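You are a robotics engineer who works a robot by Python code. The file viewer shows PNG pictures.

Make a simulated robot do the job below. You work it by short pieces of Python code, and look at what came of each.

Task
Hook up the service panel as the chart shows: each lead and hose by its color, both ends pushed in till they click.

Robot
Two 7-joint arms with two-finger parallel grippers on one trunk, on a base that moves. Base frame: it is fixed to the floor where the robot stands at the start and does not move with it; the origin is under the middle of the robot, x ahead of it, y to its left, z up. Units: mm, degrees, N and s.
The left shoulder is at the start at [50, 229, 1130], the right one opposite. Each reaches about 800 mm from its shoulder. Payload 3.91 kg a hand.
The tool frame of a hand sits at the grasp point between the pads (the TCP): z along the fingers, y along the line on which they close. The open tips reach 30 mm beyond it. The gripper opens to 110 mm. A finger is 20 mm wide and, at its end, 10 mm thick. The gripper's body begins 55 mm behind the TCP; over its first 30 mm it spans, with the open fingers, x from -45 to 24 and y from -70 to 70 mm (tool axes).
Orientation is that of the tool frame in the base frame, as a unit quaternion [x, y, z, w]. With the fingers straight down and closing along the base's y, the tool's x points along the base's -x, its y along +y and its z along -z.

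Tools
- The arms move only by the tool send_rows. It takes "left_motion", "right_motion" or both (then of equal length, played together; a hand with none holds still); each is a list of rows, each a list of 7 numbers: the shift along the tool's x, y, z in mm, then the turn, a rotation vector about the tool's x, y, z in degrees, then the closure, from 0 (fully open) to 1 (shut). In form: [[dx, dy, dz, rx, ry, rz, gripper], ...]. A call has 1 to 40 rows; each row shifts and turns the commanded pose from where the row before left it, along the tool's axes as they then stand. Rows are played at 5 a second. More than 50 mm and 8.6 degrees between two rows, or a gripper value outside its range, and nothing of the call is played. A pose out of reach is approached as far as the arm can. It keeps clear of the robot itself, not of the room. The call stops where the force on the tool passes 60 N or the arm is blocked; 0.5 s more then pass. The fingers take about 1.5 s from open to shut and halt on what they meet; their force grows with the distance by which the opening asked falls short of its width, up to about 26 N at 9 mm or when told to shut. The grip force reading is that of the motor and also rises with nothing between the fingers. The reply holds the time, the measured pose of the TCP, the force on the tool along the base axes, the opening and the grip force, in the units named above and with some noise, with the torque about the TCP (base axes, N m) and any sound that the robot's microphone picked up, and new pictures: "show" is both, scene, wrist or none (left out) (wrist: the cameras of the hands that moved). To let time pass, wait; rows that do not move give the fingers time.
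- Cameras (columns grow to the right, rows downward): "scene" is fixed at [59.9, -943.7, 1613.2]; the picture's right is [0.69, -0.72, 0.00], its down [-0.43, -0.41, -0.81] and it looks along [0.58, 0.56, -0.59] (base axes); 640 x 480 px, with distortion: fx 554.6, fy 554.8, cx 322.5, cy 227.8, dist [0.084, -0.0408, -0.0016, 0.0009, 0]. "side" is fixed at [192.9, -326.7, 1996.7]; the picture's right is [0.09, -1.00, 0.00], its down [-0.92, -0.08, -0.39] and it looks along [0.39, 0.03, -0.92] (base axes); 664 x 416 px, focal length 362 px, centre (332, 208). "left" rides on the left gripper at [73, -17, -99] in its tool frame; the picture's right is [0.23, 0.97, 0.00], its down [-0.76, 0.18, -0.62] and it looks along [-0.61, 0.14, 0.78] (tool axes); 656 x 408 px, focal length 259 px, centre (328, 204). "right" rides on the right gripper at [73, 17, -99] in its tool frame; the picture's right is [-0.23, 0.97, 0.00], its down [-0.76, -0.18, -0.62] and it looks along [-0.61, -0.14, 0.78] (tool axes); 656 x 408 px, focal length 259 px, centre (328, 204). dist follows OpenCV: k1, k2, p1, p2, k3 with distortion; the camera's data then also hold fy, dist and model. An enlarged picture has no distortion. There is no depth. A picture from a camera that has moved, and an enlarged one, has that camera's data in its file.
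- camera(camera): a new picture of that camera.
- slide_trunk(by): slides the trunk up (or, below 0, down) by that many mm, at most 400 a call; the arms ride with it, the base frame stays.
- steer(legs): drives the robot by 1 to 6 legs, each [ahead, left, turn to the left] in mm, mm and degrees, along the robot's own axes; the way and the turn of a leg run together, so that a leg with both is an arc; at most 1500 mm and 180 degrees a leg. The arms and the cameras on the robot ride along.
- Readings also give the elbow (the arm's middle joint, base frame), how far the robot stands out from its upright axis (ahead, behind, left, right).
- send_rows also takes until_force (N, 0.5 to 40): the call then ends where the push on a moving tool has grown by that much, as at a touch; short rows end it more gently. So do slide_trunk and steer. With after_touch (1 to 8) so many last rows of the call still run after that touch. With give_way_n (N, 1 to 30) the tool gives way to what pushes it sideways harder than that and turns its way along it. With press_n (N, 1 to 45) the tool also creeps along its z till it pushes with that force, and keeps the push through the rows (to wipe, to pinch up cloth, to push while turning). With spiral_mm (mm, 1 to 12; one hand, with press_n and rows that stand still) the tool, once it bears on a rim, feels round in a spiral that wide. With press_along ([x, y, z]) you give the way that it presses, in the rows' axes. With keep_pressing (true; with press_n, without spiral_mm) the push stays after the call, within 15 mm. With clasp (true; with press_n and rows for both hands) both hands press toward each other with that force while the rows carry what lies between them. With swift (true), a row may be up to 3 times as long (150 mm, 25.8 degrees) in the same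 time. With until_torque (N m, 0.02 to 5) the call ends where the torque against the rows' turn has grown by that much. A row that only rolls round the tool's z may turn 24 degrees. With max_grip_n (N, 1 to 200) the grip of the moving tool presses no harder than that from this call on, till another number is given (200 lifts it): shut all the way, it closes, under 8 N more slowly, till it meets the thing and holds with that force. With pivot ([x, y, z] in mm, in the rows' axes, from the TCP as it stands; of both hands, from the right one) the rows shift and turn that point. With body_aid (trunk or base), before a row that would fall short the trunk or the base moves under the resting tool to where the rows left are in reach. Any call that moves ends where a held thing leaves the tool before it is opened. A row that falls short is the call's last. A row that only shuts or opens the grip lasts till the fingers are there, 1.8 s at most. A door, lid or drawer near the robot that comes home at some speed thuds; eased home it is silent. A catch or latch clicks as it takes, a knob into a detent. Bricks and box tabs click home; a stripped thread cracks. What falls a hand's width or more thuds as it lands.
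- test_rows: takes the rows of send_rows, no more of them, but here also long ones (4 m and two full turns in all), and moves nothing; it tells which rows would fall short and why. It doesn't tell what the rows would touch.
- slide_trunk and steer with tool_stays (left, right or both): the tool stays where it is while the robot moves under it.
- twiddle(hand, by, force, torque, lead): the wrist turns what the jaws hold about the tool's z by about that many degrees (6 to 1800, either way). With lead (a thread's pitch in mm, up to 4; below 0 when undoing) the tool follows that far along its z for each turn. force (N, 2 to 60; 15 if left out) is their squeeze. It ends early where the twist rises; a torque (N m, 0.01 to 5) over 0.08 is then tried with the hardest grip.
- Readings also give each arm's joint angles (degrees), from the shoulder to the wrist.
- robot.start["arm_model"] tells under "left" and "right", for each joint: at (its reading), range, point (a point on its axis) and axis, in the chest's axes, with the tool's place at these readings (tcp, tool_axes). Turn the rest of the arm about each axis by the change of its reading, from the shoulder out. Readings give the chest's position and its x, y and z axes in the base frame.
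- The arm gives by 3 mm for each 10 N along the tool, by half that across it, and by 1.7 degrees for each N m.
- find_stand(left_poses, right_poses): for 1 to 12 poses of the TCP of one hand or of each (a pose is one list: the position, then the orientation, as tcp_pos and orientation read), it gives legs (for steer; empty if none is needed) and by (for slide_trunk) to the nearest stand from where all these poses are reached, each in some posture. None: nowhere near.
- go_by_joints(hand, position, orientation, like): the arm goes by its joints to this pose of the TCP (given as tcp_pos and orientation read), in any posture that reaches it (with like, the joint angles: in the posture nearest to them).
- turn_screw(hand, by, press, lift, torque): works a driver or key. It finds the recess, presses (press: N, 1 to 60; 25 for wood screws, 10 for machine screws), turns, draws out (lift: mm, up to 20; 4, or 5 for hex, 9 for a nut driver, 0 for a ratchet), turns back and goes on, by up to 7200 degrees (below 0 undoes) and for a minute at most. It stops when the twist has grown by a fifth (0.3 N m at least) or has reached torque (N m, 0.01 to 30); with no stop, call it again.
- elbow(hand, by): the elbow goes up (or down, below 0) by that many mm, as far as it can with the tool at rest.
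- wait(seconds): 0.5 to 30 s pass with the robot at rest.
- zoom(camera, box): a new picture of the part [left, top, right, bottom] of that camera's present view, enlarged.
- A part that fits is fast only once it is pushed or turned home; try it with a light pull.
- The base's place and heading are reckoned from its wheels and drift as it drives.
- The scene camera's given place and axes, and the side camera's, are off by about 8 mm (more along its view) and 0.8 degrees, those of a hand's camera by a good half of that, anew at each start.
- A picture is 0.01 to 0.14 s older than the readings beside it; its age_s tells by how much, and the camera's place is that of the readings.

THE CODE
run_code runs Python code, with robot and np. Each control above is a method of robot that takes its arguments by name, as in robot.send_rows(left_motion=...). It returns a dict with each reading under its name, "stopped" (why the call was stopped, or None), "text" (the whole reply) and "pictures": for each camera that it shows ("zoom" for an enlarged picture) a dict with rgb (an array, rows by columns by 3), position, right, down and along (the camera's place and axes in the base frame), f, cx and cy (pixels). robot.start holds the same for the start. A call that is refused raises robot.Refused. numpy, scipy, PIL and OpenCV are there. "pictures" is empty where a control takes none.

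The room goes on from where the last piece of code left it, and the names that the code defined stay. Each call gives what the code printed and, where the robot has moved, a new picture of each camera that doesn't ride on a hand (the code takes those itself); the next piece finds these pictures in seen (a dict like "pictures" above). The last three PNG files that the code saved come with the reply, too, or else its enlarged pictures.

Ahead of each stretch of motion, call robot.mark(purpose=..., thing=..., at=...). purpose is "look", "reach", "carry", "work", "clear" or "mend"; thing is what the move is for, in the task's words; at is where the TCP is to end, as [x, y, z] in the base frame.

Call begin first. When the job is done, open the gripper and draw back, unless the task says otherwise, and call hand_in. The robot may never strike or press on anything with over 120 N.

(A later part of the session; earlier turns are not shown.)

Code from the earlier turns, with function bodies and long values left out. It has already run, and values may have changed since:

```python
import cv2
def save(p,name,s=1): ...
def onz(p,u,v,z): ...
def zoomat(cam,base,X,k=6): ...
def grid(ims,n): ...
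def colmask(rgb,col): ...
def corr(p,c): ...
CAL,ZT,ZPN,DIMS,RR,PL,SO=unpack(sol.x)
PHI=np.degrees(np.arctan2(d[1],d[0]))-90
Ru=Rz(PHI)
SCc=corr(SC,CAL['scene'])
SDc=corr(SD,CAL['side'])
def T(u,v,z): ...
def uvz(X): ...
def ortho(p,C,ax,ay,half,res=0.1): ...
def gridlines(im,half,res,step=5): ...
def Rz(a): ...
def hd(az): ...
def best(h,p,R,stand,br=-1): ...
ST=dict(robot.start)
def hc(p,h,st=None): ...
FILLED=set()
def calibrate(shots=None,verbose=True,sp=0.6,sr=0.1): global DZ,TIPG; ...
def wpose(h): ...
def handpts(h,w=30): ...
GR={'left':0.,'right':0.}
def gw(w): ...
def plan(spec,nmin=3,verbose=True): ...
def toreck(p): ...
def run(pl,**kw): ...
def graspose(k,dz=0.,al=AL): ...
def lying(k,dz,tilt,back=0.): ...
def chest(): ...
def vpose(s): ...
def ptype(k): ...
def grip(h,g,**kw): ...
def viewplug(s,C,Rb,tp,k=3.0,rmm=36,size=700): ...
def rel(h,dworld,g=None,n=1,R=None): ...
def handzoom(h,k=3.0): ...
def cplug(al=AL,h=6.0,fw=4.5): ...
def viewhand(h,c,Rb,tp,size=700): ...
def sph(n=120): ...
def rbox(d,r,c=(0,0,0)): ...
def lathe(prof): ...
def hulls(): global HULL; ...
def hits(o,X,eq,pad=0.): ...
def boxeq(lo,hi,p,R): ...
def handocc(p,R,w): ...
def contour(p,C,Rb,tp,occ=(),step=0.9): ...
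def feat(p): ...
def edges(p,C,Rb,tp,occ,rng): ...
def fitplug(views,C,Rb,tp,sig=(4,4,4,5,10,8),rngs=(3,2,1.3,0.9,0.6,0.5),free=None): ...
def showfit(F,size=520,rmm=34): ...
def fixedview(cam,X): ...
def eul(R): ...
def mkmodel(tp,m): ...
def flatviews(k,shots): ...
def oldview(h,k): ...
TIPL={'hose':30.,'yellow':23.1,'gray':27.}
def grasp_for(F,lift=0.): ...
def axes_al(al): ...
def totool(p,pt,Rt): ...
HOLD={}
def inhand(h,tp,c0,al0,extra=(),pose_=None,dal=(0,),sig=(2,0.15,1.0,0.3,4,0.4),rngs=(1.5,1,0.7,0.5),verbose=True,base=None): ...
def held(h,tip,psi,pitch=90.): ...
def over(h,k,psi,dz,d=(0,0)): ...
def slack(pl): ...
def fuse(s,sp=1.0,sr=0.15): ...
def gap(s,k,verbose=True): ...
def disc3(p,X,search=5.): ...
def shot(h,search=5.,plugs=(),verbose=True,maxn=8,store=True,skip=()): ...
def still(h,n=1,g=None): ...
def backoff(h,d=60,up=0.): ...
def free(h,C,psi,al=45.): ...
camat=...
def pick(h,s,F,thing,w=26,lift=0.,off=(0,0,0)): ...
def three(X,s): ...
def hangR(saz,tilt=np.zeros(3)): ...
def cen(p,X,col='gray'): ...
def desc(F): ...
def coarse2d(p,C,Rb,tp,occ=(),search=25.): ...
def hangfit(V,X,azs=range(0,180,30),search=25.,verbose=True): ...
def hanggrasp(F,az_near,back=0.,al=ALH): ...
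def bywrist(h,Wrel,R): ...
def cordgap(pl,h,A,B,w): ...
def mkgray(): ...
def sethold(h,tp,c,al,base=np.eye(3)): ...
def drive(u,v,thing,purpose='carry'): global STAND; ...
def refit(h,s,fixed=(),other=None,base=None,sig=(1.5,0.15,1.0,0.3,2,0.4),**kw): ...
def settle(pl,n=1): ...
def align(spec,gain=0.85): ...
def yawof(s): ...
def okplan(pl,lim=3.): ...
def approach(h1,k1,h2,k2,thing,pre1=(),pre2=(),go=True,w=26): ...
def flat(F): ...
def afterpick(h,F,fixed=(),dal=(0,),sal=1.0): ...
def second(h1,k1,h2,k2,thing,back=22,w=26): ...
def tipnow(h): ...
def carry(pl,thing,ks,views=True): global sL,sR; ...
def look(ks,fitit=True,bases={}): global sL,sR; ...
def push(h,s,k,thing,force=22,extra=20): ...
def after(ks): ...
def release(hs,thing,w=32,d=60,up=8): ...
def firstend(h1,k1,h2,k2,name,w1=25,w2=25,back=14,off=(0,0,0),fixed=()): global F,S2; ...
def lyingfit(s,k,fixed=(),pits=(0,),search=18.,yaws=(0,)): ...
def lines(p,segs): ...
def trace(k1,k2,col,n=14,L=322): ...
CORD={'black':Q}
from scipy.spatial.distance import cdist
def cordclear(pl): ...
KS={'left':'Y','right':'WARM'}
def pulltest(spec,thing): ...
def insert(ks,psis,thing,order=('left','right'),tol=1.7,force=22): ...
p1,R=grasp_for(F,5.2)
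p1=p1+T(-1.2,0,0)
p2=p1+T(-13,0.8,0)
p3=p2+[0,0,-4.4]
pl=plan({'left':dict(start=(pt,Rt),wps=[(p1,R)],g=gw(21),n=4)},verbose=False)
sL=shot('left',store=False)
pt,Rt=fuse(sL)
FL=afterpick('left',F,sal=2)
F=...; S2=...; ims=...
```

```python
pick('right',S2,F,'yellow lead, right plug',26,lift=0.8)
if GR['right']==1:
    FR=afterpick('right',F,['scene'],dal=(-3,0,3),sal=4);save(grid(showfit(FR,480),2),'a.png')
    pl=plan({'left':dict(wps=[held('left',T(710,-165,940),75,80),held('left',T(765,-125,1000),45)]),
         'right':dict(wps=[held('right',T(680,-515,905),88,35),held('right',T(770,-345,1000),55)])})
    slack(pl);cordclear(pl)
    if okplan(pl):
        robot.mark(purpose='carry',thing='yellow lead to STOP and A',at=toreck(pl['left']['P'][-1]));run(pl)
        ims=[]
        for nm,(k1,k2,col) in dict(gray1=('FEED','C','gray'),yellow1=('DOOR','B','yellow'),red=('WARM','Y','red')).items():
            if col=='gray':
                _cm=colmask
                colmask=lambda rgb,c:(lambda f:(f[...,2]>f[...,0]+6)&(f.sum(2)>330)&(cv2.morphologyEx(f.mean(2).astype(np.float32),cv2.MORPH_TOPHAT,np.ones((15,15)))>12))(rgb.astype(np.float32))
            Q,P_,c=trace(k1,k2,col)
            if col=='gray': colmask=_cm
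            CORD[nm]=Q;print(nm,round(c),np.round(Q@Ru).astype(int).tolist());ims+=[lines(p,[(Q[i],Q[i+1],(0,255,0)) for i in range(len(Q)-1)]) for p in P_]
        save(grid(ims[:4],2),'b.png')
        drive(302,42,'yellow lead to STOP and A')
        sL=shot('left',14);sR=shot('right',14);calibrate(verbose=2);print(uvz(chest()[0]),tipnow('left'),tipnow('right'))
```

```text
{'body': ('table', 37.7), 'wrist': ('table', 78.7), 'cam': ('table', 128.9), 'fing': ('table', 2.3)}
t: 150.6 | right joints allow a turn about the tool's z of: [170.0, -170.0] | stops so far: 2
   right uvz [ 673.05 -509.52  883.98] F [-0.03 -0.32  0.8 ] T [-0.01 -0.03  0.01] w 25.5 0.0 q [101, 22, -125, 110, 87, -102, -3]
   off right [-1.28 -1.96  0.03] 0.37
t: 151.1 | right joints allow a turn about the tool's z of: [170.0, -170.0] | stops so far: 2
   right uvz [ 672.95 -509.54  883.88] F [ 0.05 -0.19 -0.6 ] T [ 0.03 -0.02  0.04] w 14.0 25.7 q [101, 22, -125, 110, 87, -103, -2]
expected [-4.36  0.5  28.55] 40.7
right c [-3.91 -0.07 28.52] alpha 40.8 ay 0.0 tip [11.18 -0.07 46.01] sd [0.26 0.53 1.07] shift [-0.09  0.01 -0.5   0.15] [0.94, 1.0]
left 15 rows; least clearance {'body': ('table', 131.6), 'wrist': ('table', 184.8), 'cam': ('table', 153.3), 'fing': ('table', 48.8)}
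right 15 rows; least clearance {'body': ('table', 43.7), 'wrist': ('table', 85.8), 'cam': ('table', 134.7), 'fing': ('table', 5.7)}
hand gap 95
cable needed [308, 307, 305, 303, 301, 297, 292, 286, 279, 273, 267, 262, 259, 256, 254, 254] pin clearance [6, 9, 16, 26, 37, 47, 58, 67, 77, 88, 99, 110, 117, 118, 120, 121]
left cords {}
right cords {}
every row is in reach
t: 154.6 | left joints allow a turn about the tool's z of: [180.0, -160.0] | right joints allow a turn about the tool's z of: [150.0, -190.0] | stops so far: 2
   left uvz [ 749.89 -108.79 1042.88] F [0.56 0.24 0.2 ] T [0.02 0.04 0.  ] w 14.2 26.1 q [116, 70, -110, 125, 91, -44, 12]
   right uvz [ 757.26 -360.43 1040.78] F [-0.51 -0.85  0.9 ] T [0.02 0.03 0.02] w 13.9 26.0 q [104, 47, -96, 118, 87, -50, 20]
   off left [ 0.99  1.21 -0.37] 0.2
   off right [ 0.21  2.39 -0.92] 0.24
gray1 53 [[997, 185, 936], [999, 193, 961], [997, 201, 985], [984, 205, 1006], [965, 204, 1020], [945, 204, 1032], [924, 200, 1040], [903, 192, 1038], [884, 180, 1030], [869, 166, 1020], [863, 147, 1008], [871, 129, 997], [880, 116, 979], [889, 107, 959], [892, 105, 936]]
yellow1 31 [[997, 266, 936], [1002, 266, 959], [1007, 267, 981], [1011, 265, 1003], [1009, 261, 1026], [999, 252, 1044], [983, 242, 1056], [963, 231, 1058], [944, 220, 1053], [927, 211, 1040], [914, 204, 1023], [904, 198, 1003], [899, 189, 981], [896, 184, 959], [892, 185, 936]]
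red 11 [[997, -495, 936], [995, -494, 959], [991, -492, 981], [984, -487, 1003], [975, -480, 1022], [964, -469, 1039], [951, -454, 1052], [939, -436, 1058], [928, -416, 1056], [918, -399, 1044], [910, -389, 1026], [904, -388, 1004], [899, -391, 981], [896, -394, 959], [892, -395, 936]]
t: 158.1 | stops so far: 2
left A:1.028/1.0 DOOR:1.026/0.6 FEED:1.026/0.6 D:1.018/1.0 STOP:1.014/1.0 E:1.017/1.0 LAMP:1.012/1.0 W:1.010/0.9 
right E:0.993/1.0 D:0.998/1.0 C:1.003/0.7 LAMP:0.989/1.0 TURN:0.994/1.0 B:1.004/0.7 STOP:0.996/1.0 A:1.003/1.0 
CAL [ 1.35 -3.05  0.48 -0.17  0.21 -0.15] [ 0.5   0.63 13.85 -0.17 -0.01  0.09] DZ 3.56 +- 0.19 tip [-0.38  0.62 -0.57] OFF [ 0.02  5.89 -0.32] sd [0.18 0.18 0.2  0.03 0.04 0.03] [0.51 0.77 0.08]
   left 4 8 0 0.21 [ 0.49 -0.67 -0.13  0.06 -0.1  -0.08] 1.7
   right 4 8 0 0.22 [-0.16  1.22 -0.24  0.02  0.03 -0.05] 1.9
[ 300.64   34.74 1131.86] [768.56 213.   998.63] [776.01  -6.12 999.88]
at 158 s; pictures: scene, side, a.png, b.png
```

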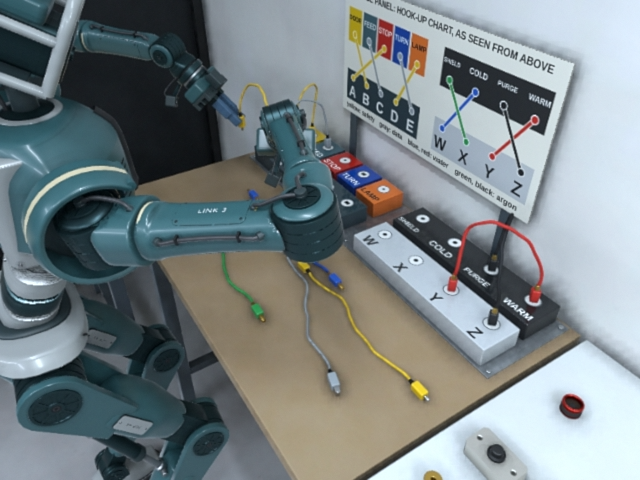

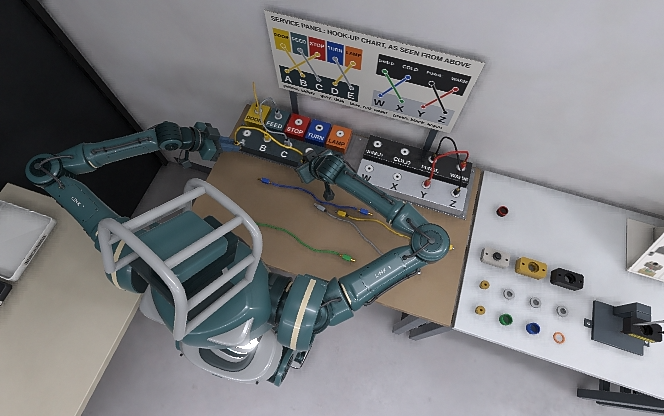

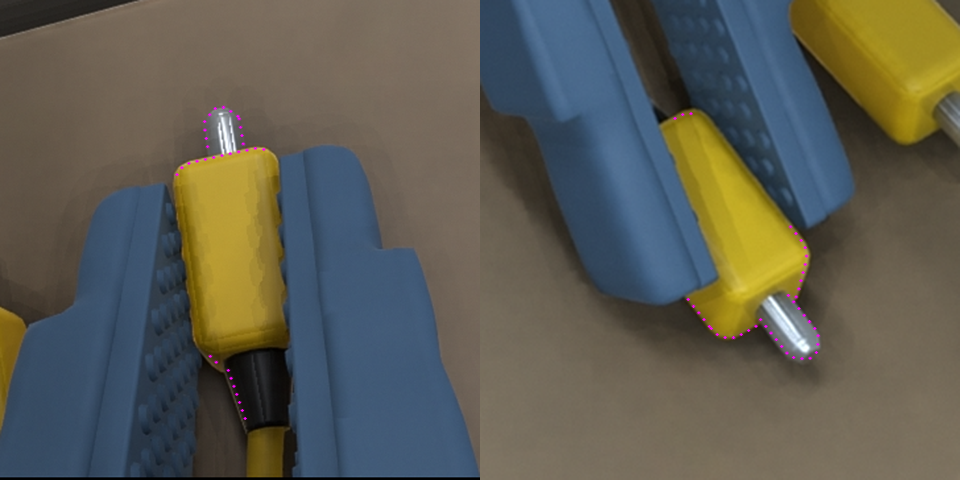

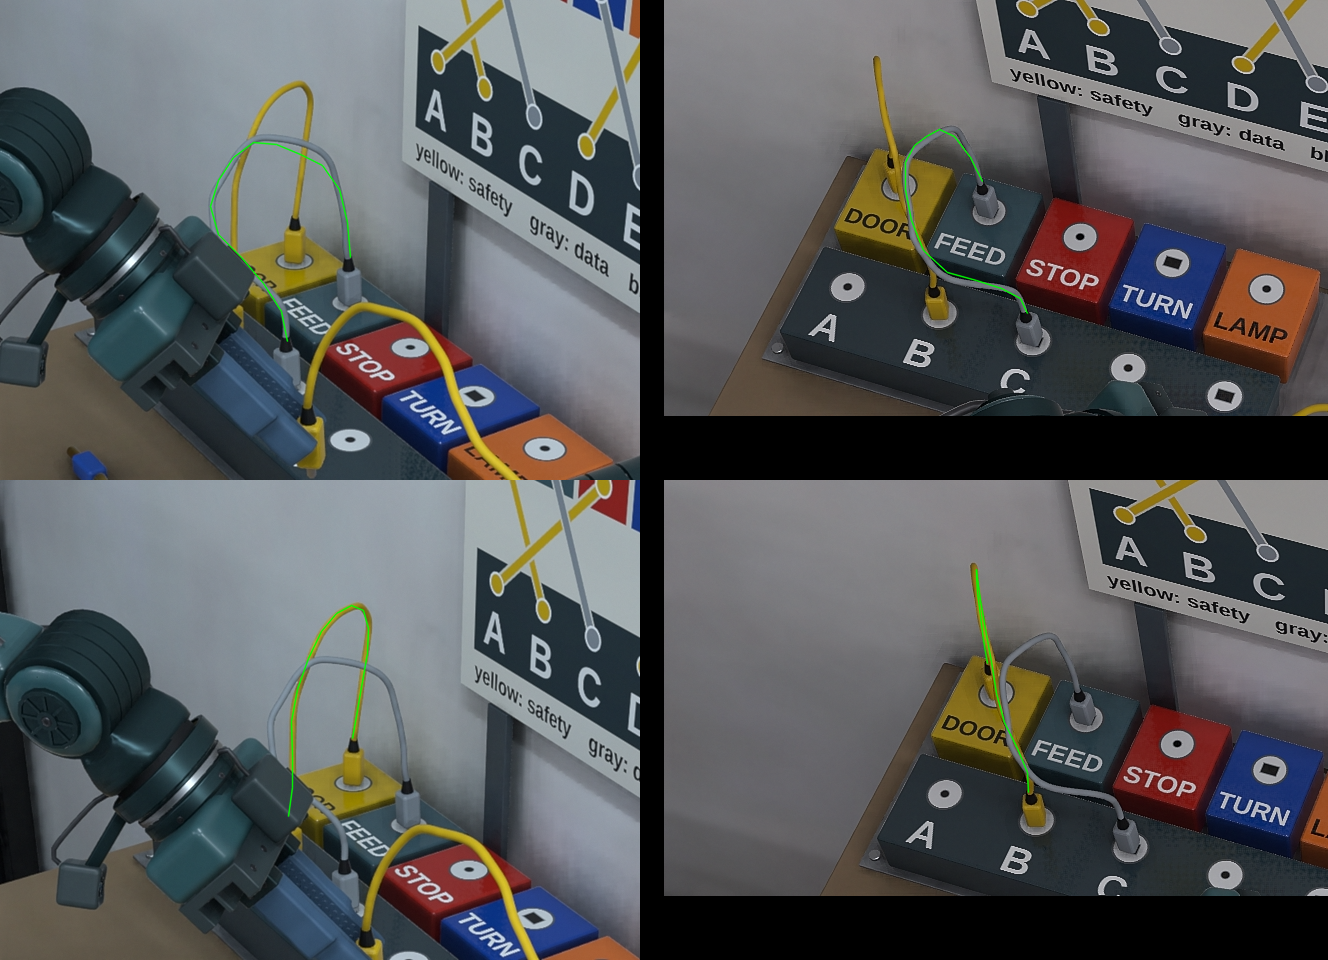

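```python
pl=plan({'left':dict(start=fuse(sL),wps=[held('left',T(840,255,1010),45),held('left',T(890,268,1005),45),over('left','A',45,9)],n=14),
         'right':dict(start=fuse(sR),wps=[held('right',T(870,35,1012),55),held('right',T(988,88,1005),52),over('right','STOP',50,11)])})
slack(pl);cordclear(pl)
KS={'left':'A','right':'STOP'}
if okplan(pl,12): carry(pl,'yellow lead to STOP and A',KS)
```

```text
left 14 rows; least clearance {'body': ('panel', 75.0), 'wrist': ('panel', 119.7), 'cam': ('table', 90.9), 'fing': ('panel', 24.1)}
right 14 rows; least clearance {'body': ('chart', 24.0), 'wrist': ('chart', 62.8), 'cam': ('panel', 57.1), 'fing': ('panel', 23.9)}
hand gap 156
cable needed [253, 253, 252, 252, 252, 250, 248, 244, 240, 237, 235, 233, 229, 227, 226] pin clearance [118, 115, 110, 108, 110, 110, 109, 106, 98, 84, 67, 48, 28, 14, 9]
left cords {'gray1': (55, 7), 'yellow1': (44, 9)}
right cords {'gray1': (35, 14)}
every row is in reach
t: 161.4 | left joints allow a turn about the tool's z of: [150.0, -220.0] | right joints allow a turn about the tool's z of: [190.0, -160.0] | stops so far: 2
   left uvz [874.14 280.13 950.76] F [ 0.24 -0.15 -0.8 ] T [-0.01 -0.   -0.01] w 14.2 26.4 q [98, 58, -110, 93, 109, -33, -22]
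   right uvz [982.72  88.86 951.86] F [-0.07  0.7   0.3 ] T [-0.02 -0.   -0.02] w 13.9 26.3 q [87, 3, -93, 44, 98, -46, -12]
   off left [-1.9  -0.89  0.14] 0.24
   off right [0.04 0.73 0.07] 0.2
left A:1.006/0.7 DOOR:1.006/0.6 STOP:1.003/1.0 D:1.006/1.0 
right TURN:0.989/1.0 STOP:0.995/1.0 FEED:1.000/0.7 DOOR:1.001/0.7 
left c [-1.25  0.09 30.14] alpha 45.3 ay -0.004 tip [15.18  0.01 46.38] sd [0.23 0.44 0.8 ] shift [0.09 0.01] [0.99]
left A tip-socket [-1.25  0.09  8.42] axis [ 0.04 -0.45] seen
right c [-3.77 -0.11 28.16] alpha 40.9 ay 0.005 tip [11.36  0.01 45.62] sd [0.28 0.45 0.79] shift [-0.11  0.02] [1.0]
right STOP tip-socket [-0.05  0.74 10.99] axis [-0.07  0.12] seen
at 161 s; pictures: scene, side, a.png, b.png
```

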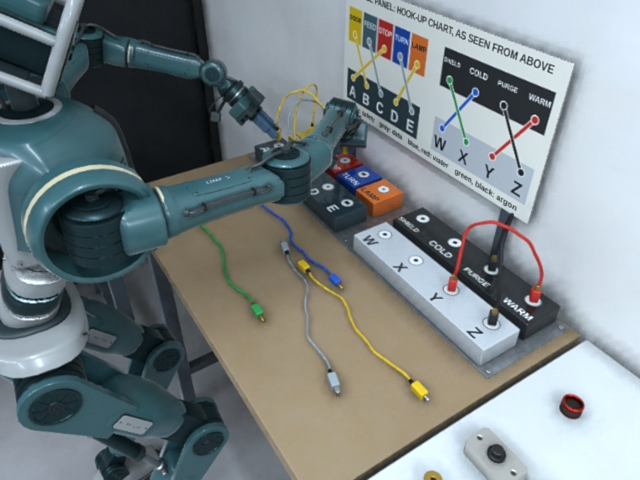

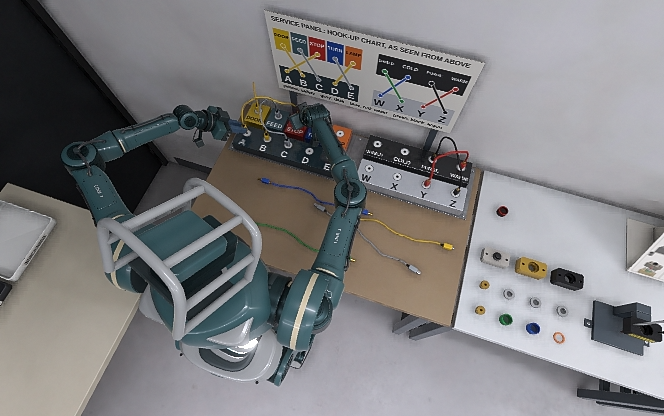

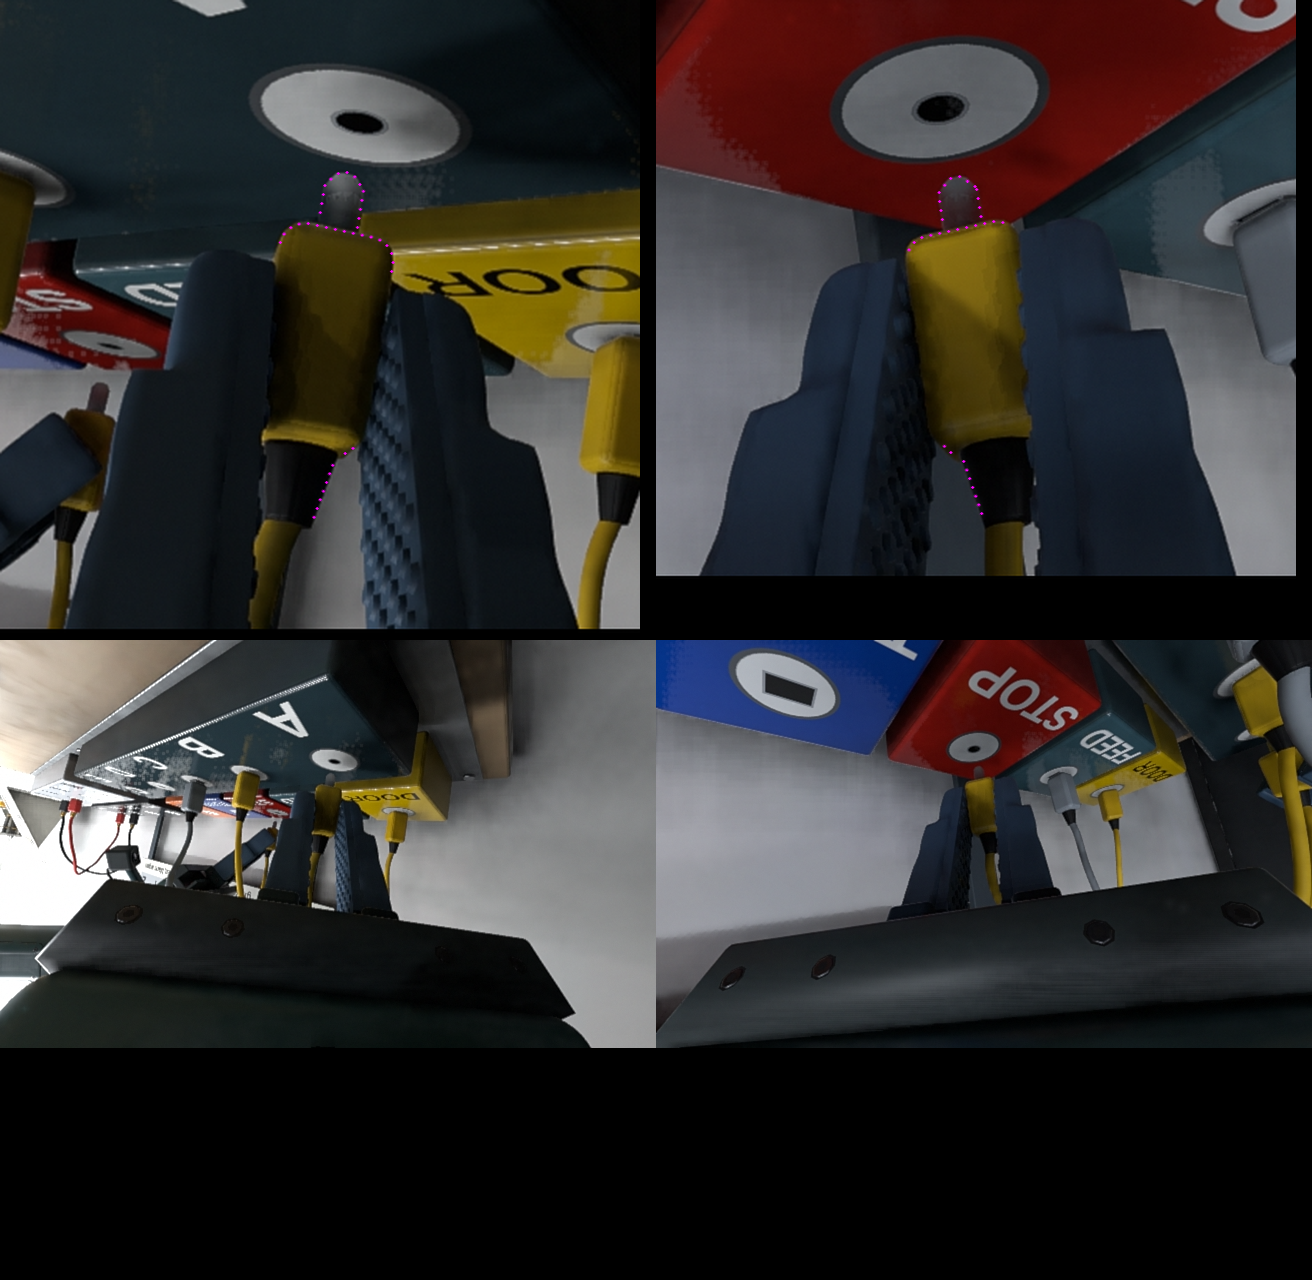

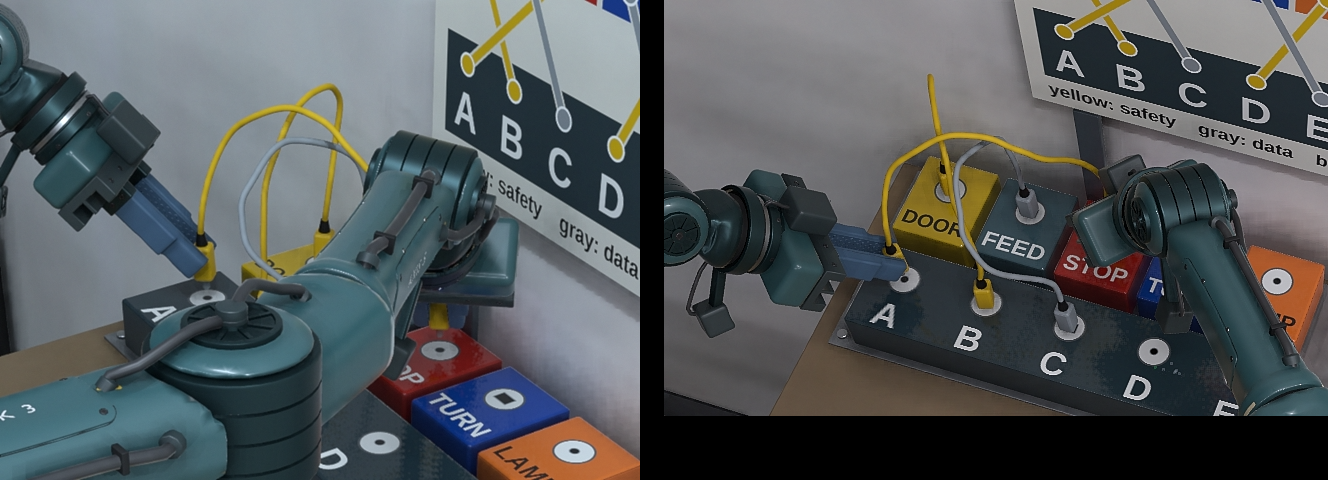

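```python
if insert(KS,{'left':45,'right':50},'yellow plug',tol=1.9): pulltest(KS,'yellow lead')
after(KS)
```

```text
left A tip-socket [-1.22  0.08  8.41] axis [ 0.04 -0.45] seen
t: 163.8 | left joints allow a turn about the tool's z of: [150.0, -230.0] | heard: snap | stops so far: 2 | stopped in row 9 (left hand): the force on the tool changed by as much as was asked; the commanded pose now lies on the row's line, as far along as the tool got
   left uvz [877.26 281.42 933.12] F [-4.09  0.75  3.4 ] T [-0.    0.14 -0.02] w 14.2 25.9 q [94, 58, -108, 92, 109, -32, -24]
left A tip-socket [ 0.46  0.08 -8.96] axis [-0.05 -0.58] NOT SEEN
right STOP tip-socket [-0.7   0.65 11.95] axis [-0.17  0.09] seen
t: 166.2 | right joints allow a turn about the tool's z of: [190.0, -150.0] | heard: snap | stops so far: 2 | stopped in row 9 (right hand): the force on the tool changed by as much as was asked; the commanded pose now lies on the row's line, as far along as the tool got
   right uvz [983.22  88.19 930.82] F [-0.75  0.13  2.3 ] T [ 0.05 -0.02 -0.01] w 13.9 26.2 q [84, 3, -91, 42, 97, -44, -14]
right STOP tip-socket [ 0.92  0.82 -9.66] axis [0.04 0.66] NOT SEEN
t: 167.0 | left joints allow a turn about the tool's z of: [150.0, -230.0] | right joints allow a turn about the tool's z of: [190.0, -150.0] | stops so far: 2
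   left uvz [877.86 281.05 933.52] F [-3.16 -1.39 -4.5 ] T [ 0.05  0.21 -0.07] w 14.2 25.1 q [95, 58, -108, 92, 109, -33, -23]
   right uvz [983.64  88.6  931.12] F [-0.43  0.92 -5.4 ] T [-0.09  0.1   0.02] w 13.9 26.6 q [85, 2, -91, 42, 97, -45, -14]
left A tip-socket [-1.13  0.55 -8.77] axis [-0.9  -0.08] NOT SEEN
right STOP tip-socket [ 0.96  0.79 -9.75] axis [-0.51  0.  ] NOT SEEN
at 167 s; pictures: scene, side, a.png
```

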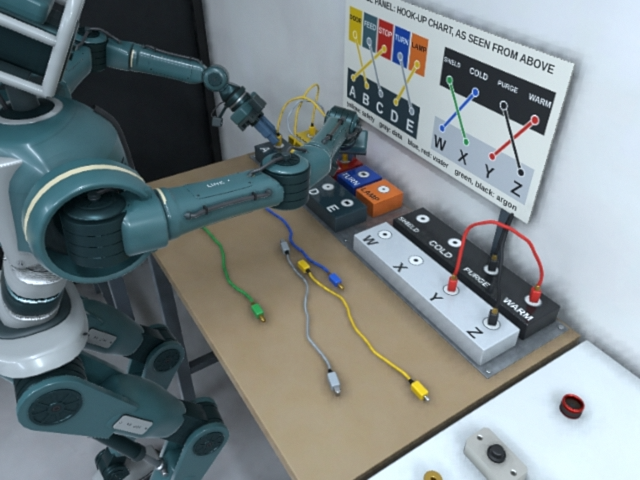

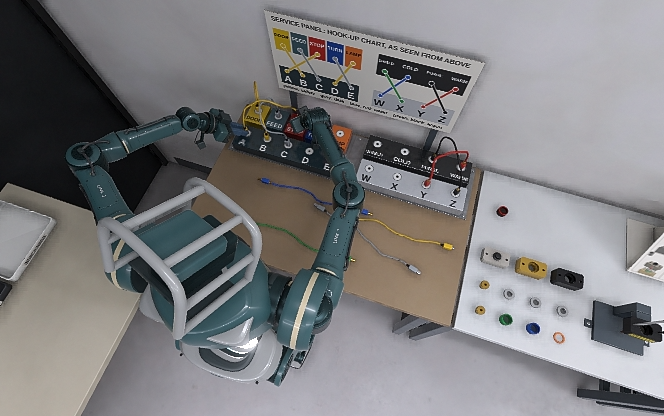

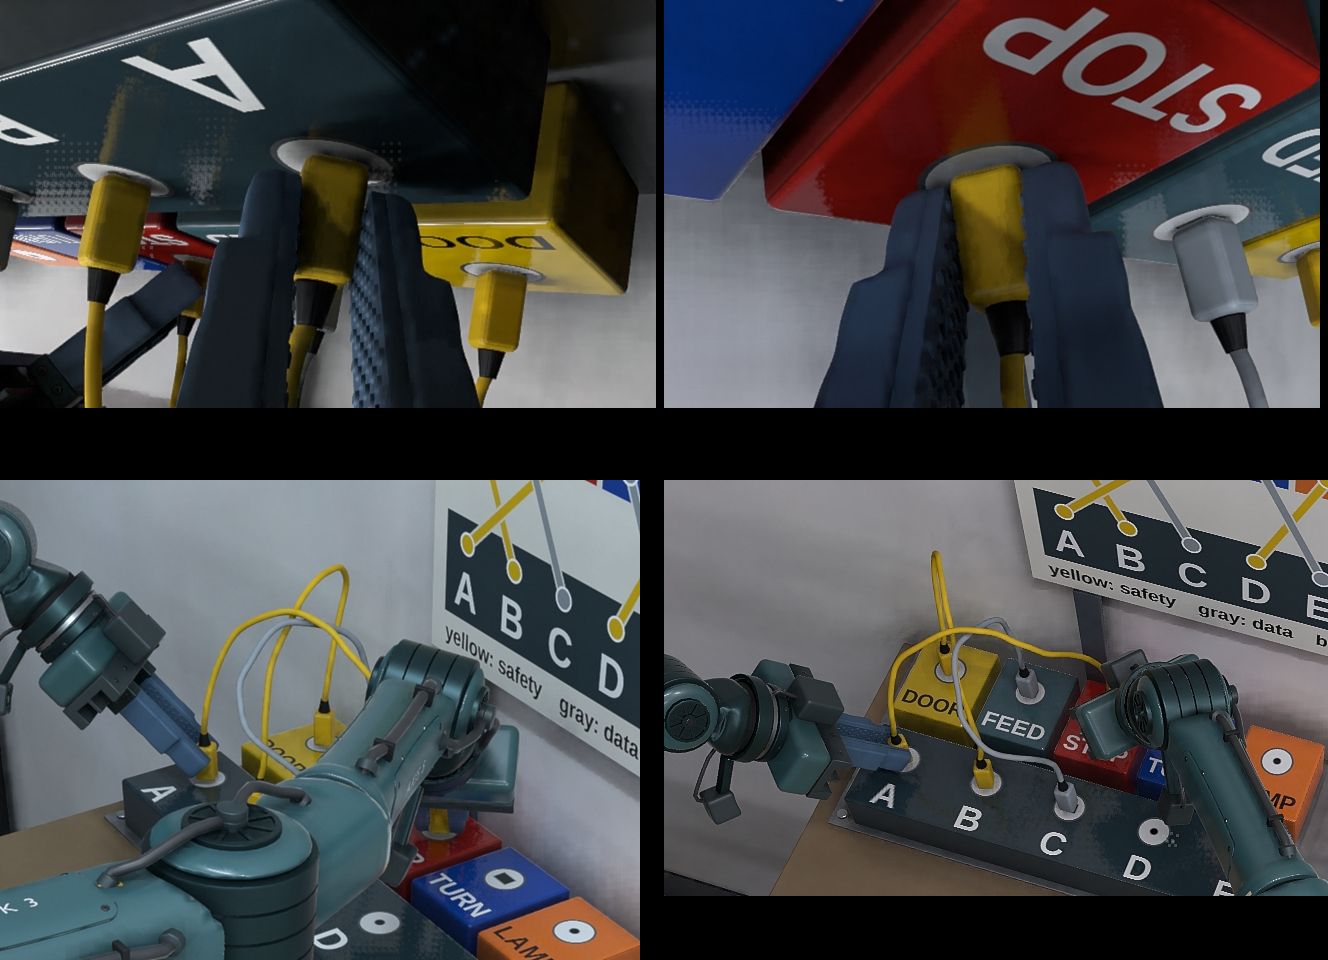

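```python
release(['left','right'],'yellow lead',d=65)
X=T(930,180,980);save(grid([zoomat('scene',SCc,X,4)['rgb'],zoomat('side',SDc,X,5)['rgb']],2),'a.png')
def stemclear(h,k,psi,al,others,tp='hose'):
    keep=HOLD[h];sethold(h,tp,[-2,0,28.5],al);p,R=over(h,k,psi,14-TIPL[tp]);HOLD[h]=keep
    Hp=p+np.concatenate(list(handpts(h,32).values()))@R.T
    return {o:int(cdist(Hp,np.linspace(SO[o]+[0,0,10],SO[o]+[0,0,95],18)).min()) for o in others},int(1041-(Hp@Ru)[:,0].max())
for al in(33,45):
    for psi in(30,40,50,60): print('SHIELD',al,psi,stemclear('left','SHIELD',psi,al,['W','E','LAMP']))
for psi in(30,40,50,60): print('LAMP',psi,stemclear('right','LAMP',psi,40,['W','E','SHIELD'],'yellow'))
for psi in(-10,0,10): print('COLD',psi,stemclear('right','COLD',psi,33,['Y','PURGE']),stemclear('right','COLD',psi,45,['Y','PURGE']))
print('TURN',stemclear('left','TURN',0,42,['C','STOP'],'gray'),'E',stemclear('right','E',90,45,['W'],'gray'))
for v0 in(-110,-150,-185,-215):
    st_=(300,v0,1130);m=lambda h,pr:int(best(h,uvz(pr[0]),Ru.T@pr[1],st_)[0])
    print(v0,{k:m(h,graspose(k)) for h,k in(('right','g2b'),('left','y2a'),('right','y2b'),('left','bl1'),('right','bl2'),('left','gr1'),('right','gr2'))},
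      {k:m(h,over(h,k,ps,-10)) for h,k,ps in(('left','TURN',0),('right','E',90),('left','D',20),('right','LAMP',45),('left','W',30),('right','COLD',0),('left','SHIELD',40),('right','X',0))})
```

```text
t: 169.9 | left joints allow a turn about the tool's z of: [150.0, -210.0] | right joints allow a turn about the tool's z of: [180.0, -170.0] | stops so far: 2
   left uvz [844.14 313.94 991.02] F [ 0.29 -0.34  0.6 ] T [-0.01 -0.    0.01] w 32.2 0.0 q [100, 67, -105, 99, 109, -41, -23]
   right uvz [956.4   57.04 992.42] F [ 0.29 -0.34  1.1 ] T [ 0.01  0.01 -0.01] w 31.6 0.0 q [91, 14, -91, 62, 93, -49, -3]
   off left [-0.81 -0.01  3.1 ] 0.91
   off right [-1.26  0.88  3.38] 0.21
SHIELD 33 30 ({'W': 7, 'E': 69, 'LAMP': 66}, 23)
SHIELD 33 40 ({'W': 12, 'E': 41, 'LAMP': 52}, 20)
SHIELD 33 50 ({'W': 25, 'E': 14, 'LAMP': 40}, 18)
SHIELD 33 60 ({'W': 35, 'E': 9, 'LAMP': 35}, 9)
SHIELD 45 30 ({'W': 2, 'E': 47, 'LAMP': 66}, 24)
SHIELD 45 40 ({'W': 12, 'E': 33, 'LAMP': 52}, 21)
SHIELD 45 50 ({'W': 25, 'E': 10, 'LAMP': 35}, 18)
SHIELD 45 60 ({'W': 35, 'E': 5, 'LAMP': 17}, 17)
LAMP 30 ({'W': 57, 'E': 3, 'SHIELD': 66}, 24)
LAMP 40 ({'W': 40, 'E': 12, 'SHIELD': 52}, 20)
LAMP 50 ({'W': 10, 'E': 25, 'SHIELD': 35}, 18)
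LAMP 60 ({'W': 4, 'E': 36, 'SHIELD': 22}, 14)
COLD -10 ({'Y': 61, 'PURGE': 62}, 31) ({'Y': 61, 'PURGE': 72}, 32)
COLD 0 ({'Y': 48, 'PURGE': 52}, 36) ({'Y': 45, 'PURGE': 62}, 37)
COLD 10 ({'Y': 40, 'PURGE': 44}, 31) ({'Y': 26, 'PURGE': 50}, 32)
TURN ({'C': 25, 'STOP': 46}, 36) E ({'W': 1}, 93)
-110 {'g2b': 13, 'y2a': -1, 'y2b': 14, 'bl1': 16, 'bl2': 16, 'gr1': 13, 'gr2': 17} {'TURN': 49, 'E': 35, 'D': 38, 'LAMP': 27, 'W': 35, 'COLD': 55, 'SHIELD': 25, 'X': 38}
-150 {'g2b': 15, 'y2a': 3, 'y2b': 15, 'bl1': 17, 'bl2': 12, 'gr1': 10, 'gr2': 13} {'TURN': 55, 'E': 28, 'D': 38, 'LAMP': 19, 'W': 42, 'COLD': 49, 'SHIELD': 32, 'X': 40}
-185 {'g2b': 17, 'y2a': 8, 'y2b': 15, 'bl1': 17, 'bl2': 8, 'gr1': 8, 'gr2': 9} {'TURN': 59, 'E': 21, 'D': 38, 'LAMP': 10, 'W': 48, 'COLD': 44, 'SHIELD': 37, 'X': 42}
-215 {'g2b': 17, 'y2a': 12, 'y2b': 15, 'bl1': 16, 'bl2': 3, 'gr1': 7, 'gr2': 4} {'TURN': 60, 'E': 14, 'D': 39, 'LAMP': -1, 'W': 46, 'COLD': 40, 'SHIELD': 42, 'X': 44}
at 170 s; pictures: scene, side, a.png
```

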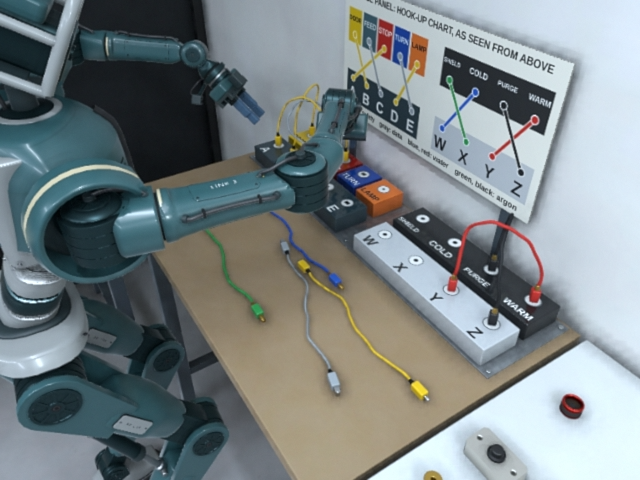

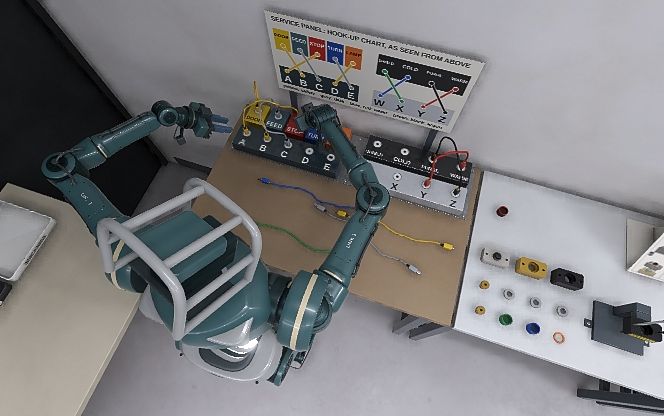

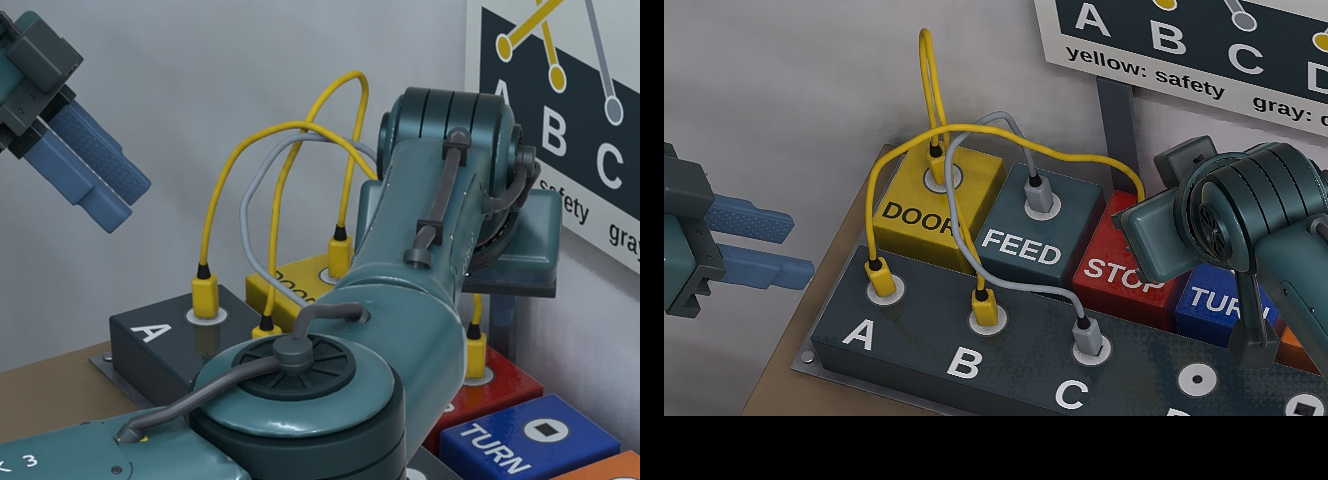

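```python
DV=-172-uvz(chest()[0])[1]
def shifted(pr,dv): return pr[0]+T(0,dv,0),pr[1]
p,R=wpose('right')
pl=plan({'left':dict(wps=[free('left',T(770,30-DV,1010),20)],g=gw(40)),'right':dict(wps=[(p+T(-90,-60,15),R),shifted(lying('g2b',110,20,-10),-DV)],g=gw(30))})
cordclear(pl)
if okplan(pl):
    robot.mark(purpose='reach',thing='second gray lead',at=toreck(pl['right']['P'][-1]));run(pl)
    drive(300,-172,'second gray lead','reach')
    sL=shot('left',14);sR=shot('right',14);calibrate(verbose=2);print(uvz(chest()[0]))
    # where the four leads lie now
    ims=[]
    for k in('g2a','g2b','y2a','y2b','bl1','bl2','gr1','gr2'):
        C=np.r_[PL[k][:2],ZT+7.4];best_=None
        for cam in('scene','side'):
            v=fixedview(cam,C);(uv,s_),y=max([(coarse2d(v,C,Rz(PL[k][2]+y),ptype(k),(),10),y) for y in(-8,0,8)],key=lambda a:a[0][1])
            F=fitplug([(v,[],1,0)],onz(v,*uv,C[2]),Rz(PL[k][2]+y),ptype(k),sig=(3,3,0.05,0.1,0.1,6),rngs=(2,1.3,0.9,0.6))
            if best_ is None or F['score'][0]>best_['score'][0]: best_=F
        e=uvz(best_['C']-C);print(k,'moved',e[:2],'yaw',eul(best_['R'])[0].round(1),best_['score']);ims+=showfit(best_,300)
        if best_['score'][0]>0.85: PL[k][:]=np.r_[best_['C'][:2],eul(best_['R'])[0]+PHI]
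    save(grid(ims,4),'a.png')
```

```text
left 14 rows; least clearance {'body': ('panel', 129.2), 'wrist': ('panel', 179.5), 'cam': ('table', 132.0), 'fing': ('A', 49.3)}
right 14 rows; least clearance {'body': ('chart', 59.4), 'wrist': ('chart', 98.3), 'cam': ('panel', 99.5), 'fing': ('C', 45.7)}
hand gap 210
left cords {}
right cords {'gray1': (51, 2)}
every row is in reach
t: 173.2 | left joints allow a turn about the tool's z of: [240.0, -120.0] | right joints allow a turn about the tool's z of: [170.0, -170.0] | stops so far: 2
   left uvz [ 751.55  245.98 1029.52] F [-0.49 -0.12  0.4 ] T [-0.03  0.01 -0.01] w 40.0 0.0 q [113, 69, -108, 133, 63, -56, 54]
   right uvz [ 606.83 -223.62  995.62] F [ 0.58 -0.68  0.6 ] T [-0.01 -0.   -0.01] w 30.1 0.0 q [116, 58, -108, 134, 102, -103, 0]
   off left [2.12 0.95 1.03] 0.19
   off right [ 0.24 -2.52 -3.1 ] 0.34
t: 175.7 | stops so far: 2
left D:1.015/1.0 C:1.016/0.7 E:1.014/1.0 B:1.017/0.7 A:1.020/0.7 W:1.017/1.0 TURN:1.008/1.0 STOP:1.006/0.6 
right Z:1.005/0.7 
CAL [ 1.34 -3.06  0.46 -0.18  0.22 -0.15] [ 0.48  0.68 13.77 -0.17 -0.    0.08] DZ 3.52 +- 0.19 tip [-0.38  0.63 -0.59] OFF [ 1.93  7.14 -0.36] sd [0.18 0.18 0.2  0.03 0.04 0.03] [0.6  0.98 0.09]
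   left 5 8 0 0.2 [-0.07  0.43 -0.03  0.08  0.    0.01] 0.8
   right 5 1 0 0.0 [-1.54  1.59  1.04  0.12  0.01  0.16] 0.2
[ 301.46 -172.2  1132.12]
g2a moved [-0.52 -1.89] yaw 75.3 [0.97]
g2b moved [-0.24  0.15] yaw -106.6 [0.94]
y2a moved [ 0.21 -0.23] yaw 89.6 [1.0]
y2b moved [11.09 -3.03] yaw -89.8 [0.67]
bl1 moved [0.25 0.08] yaw 90.2 [1.0]
bl2 moved [-2.06 -0.19] yaw -91.0 [1.0]
gr1 moved [ 0.22 -0.26] yaw 87.0 [1.0]
gr2 moved [ 0.09 -0.26] yaw -92.9 [0.53]
at 176 s; pictures: scene, side, a.png
```

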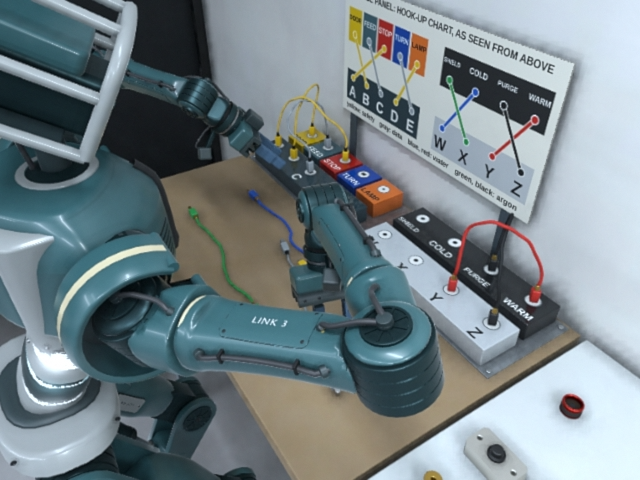

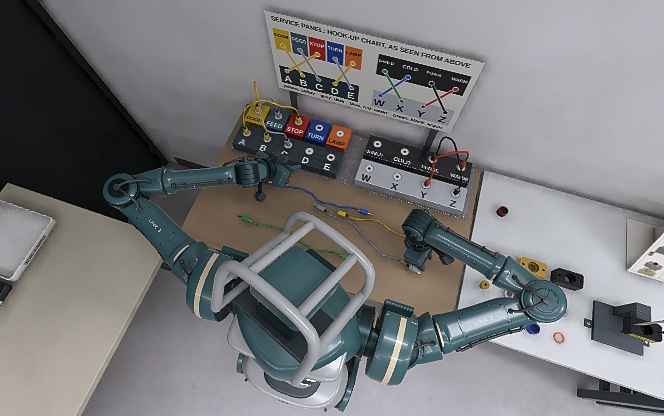

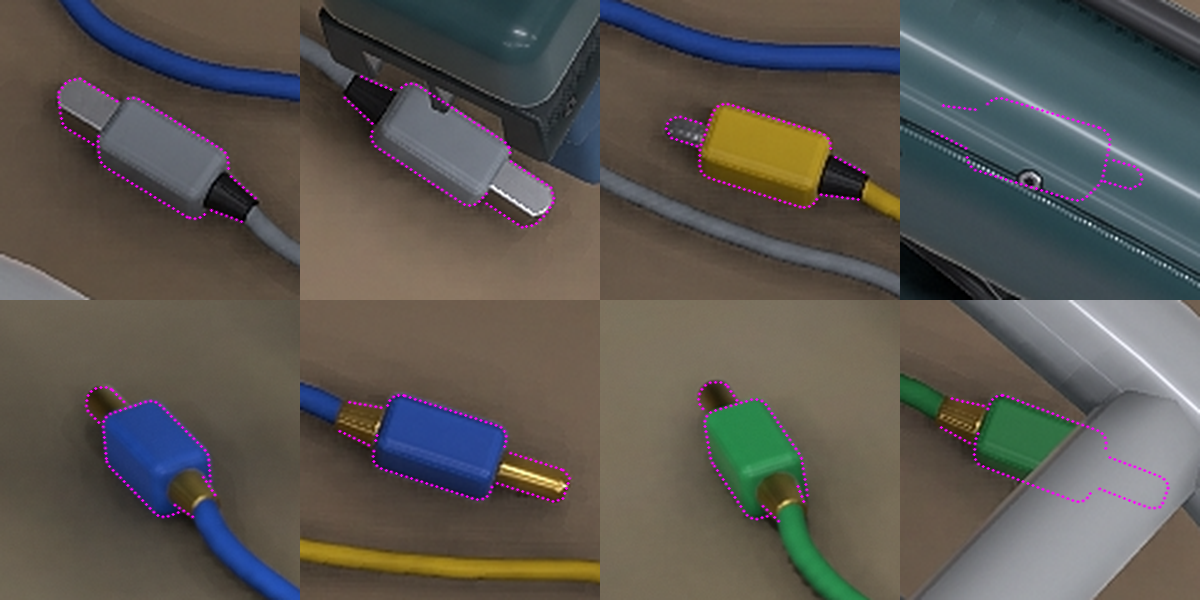

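```python
pl=plan({'right':dict(wps=[lying('g2b',70,40,0),graspose('g2b',32)],g=gw(30))})
if okplan(pl):
    robot.mark(purpose='reach',thing='second gray lead, right plug',at=toreck(pl['right']['P'][-1]));run(settle(pl))
    sR=shot('right',verbose=False);F=flat(lyingfit(sR,'g2b',search=8));ims=showfit(F,480)
    pick('right',sR,F,'second gray lead, right plug',30,lift=0.5)
    if GR['right']==1:
        FR=afterpick('right',F,sal=0.7);ims+=showfit(FR,480)
        pl=plan({'right':dict(wps=[held('right',T(615,-395,905),74,28),held('right',T(655,-265,990),73,65),held('right',T(697,-138,1101),73,90)],n=22)})
        okplan(pl)
    save(grid(ims,2),'a.png')
```

```text
right 6 rows; least clearance {'body': ('table', 68.9), 'wrist': ('table', 109.9), 'cam': ('table', 160.1), 'fing': ('table', 33.5)}
every row is in reach
t: 177.5 | right joints allow a turn about the tool's z of: [160.0, -180.0] | stops so far: 2
   right uvz [ 610.87 -409.23  918.22] F [-1.24  0.01  0.2 ] T [0.02 0.01 0.01] w 30.1 0.0 q [107, 29, -126, 122, 100, -103, 13]
   off right [-1.64 -1.42  2.96] 0.23
g2b [ 610.09 -426.26  860.54] [-106.17    3.3    -1.66] [ 0. -0.] [0.98]
{'body': ('table', 37.4), 'wrist': ('table', 78.4), 'cam': ('table', 128.6), 'fing': ('table', 2.0)}
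t: 179.2 | right joints allow a turn about the tool's z of: [160.0, -180.0] | stops so far: 2
   right uvz [ 614.19 -407.62  882.12] F [-0.38  1.55 -0.5 ] T [ 0.01 -0.01  0.02] w 30.1 0.1 q [103, 27, -128, 119, 96, -100, 14]
   off right [-0.96  0.66 -0.92] 0.28
t: 180.0 | right joints allow a turn about the tool's z of: [160.0, -180.0] | stops so far: 2
   right uvz [ 614.29 -407.59  881.92] F [-0.22  0.05 -0.1 ] T [-0.02 -0.01 -0.01] w 14.0 25.6 q [103, 27, -128, 119, 96, -100, 14]
expected [-2.12  0.1  29.08] 44.8
right c [-1.94 -0.05 28.93] alpha 44.8 ay -0.006 tip [17.07 -0.22 48.1 ] sd [0.35 0.59 0.66] shift [-0.06  0.01] [1.0]
right 22 rows; least clearance {'body': ('table', 40.0), 'wrist': ('table', 81.7), 'cam': ('table', 131.2), 'fing': ('table', 3.3)}
every row is in reach
at 180 s; pictures: scene, side, a.png
```

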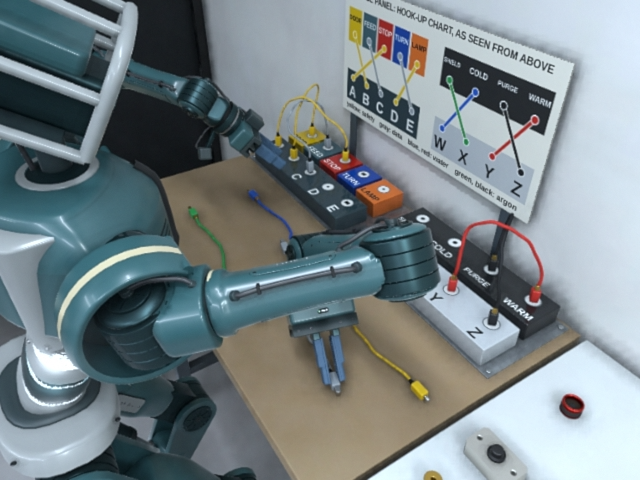

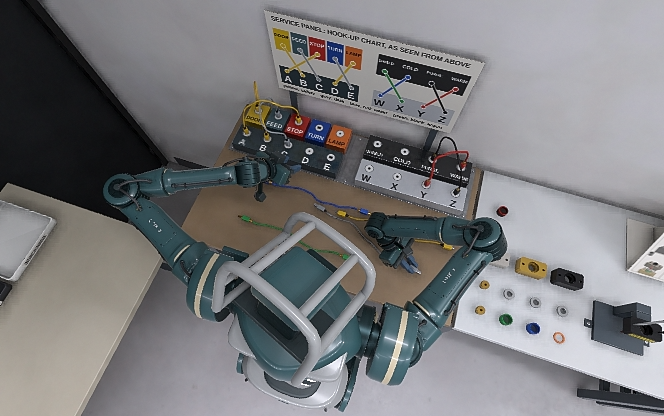

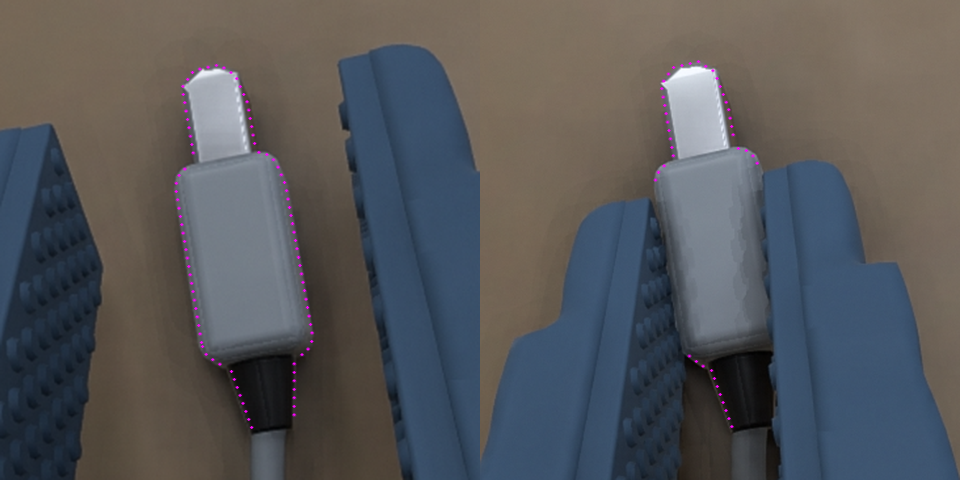

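```python
robot.mark(purpose='carry',thing='second gray lead, lifted so that its other plug stands',at=toreck(pl['right']['P'][-1]))
r=run(settle(pl,3))
X=T(712,-80,885);a=corr(zoomat('scene',SCc,X,4),CAL['scene']);b=corr(zoomat('side',SDc,X,5),CAL['side'])
save(grid([a['rgb'],b['rgb'],robot.camera(camera='left')['pictures']['left']['rgb'],robot.camera(camera='right')['pictures']['right']['rgb']],2),'a.png')
```

```text
t: 185.1 | right joints allow a turn about the tool's z of: [200.0, -180.0] | stops so far: 2
   right uvz [ 690.95 -160.03 1149.12] F [ 0.92  0.02 -0.8 ] T [ 0.01 -0.03  0.  ] w 14.0 26.0 q [114, 38, -87, 116, 109, -52, 9]
   off right [ 1.43 -0.9   1.67] 0.57
at 185 s; pictures: scene, side, a.png
```

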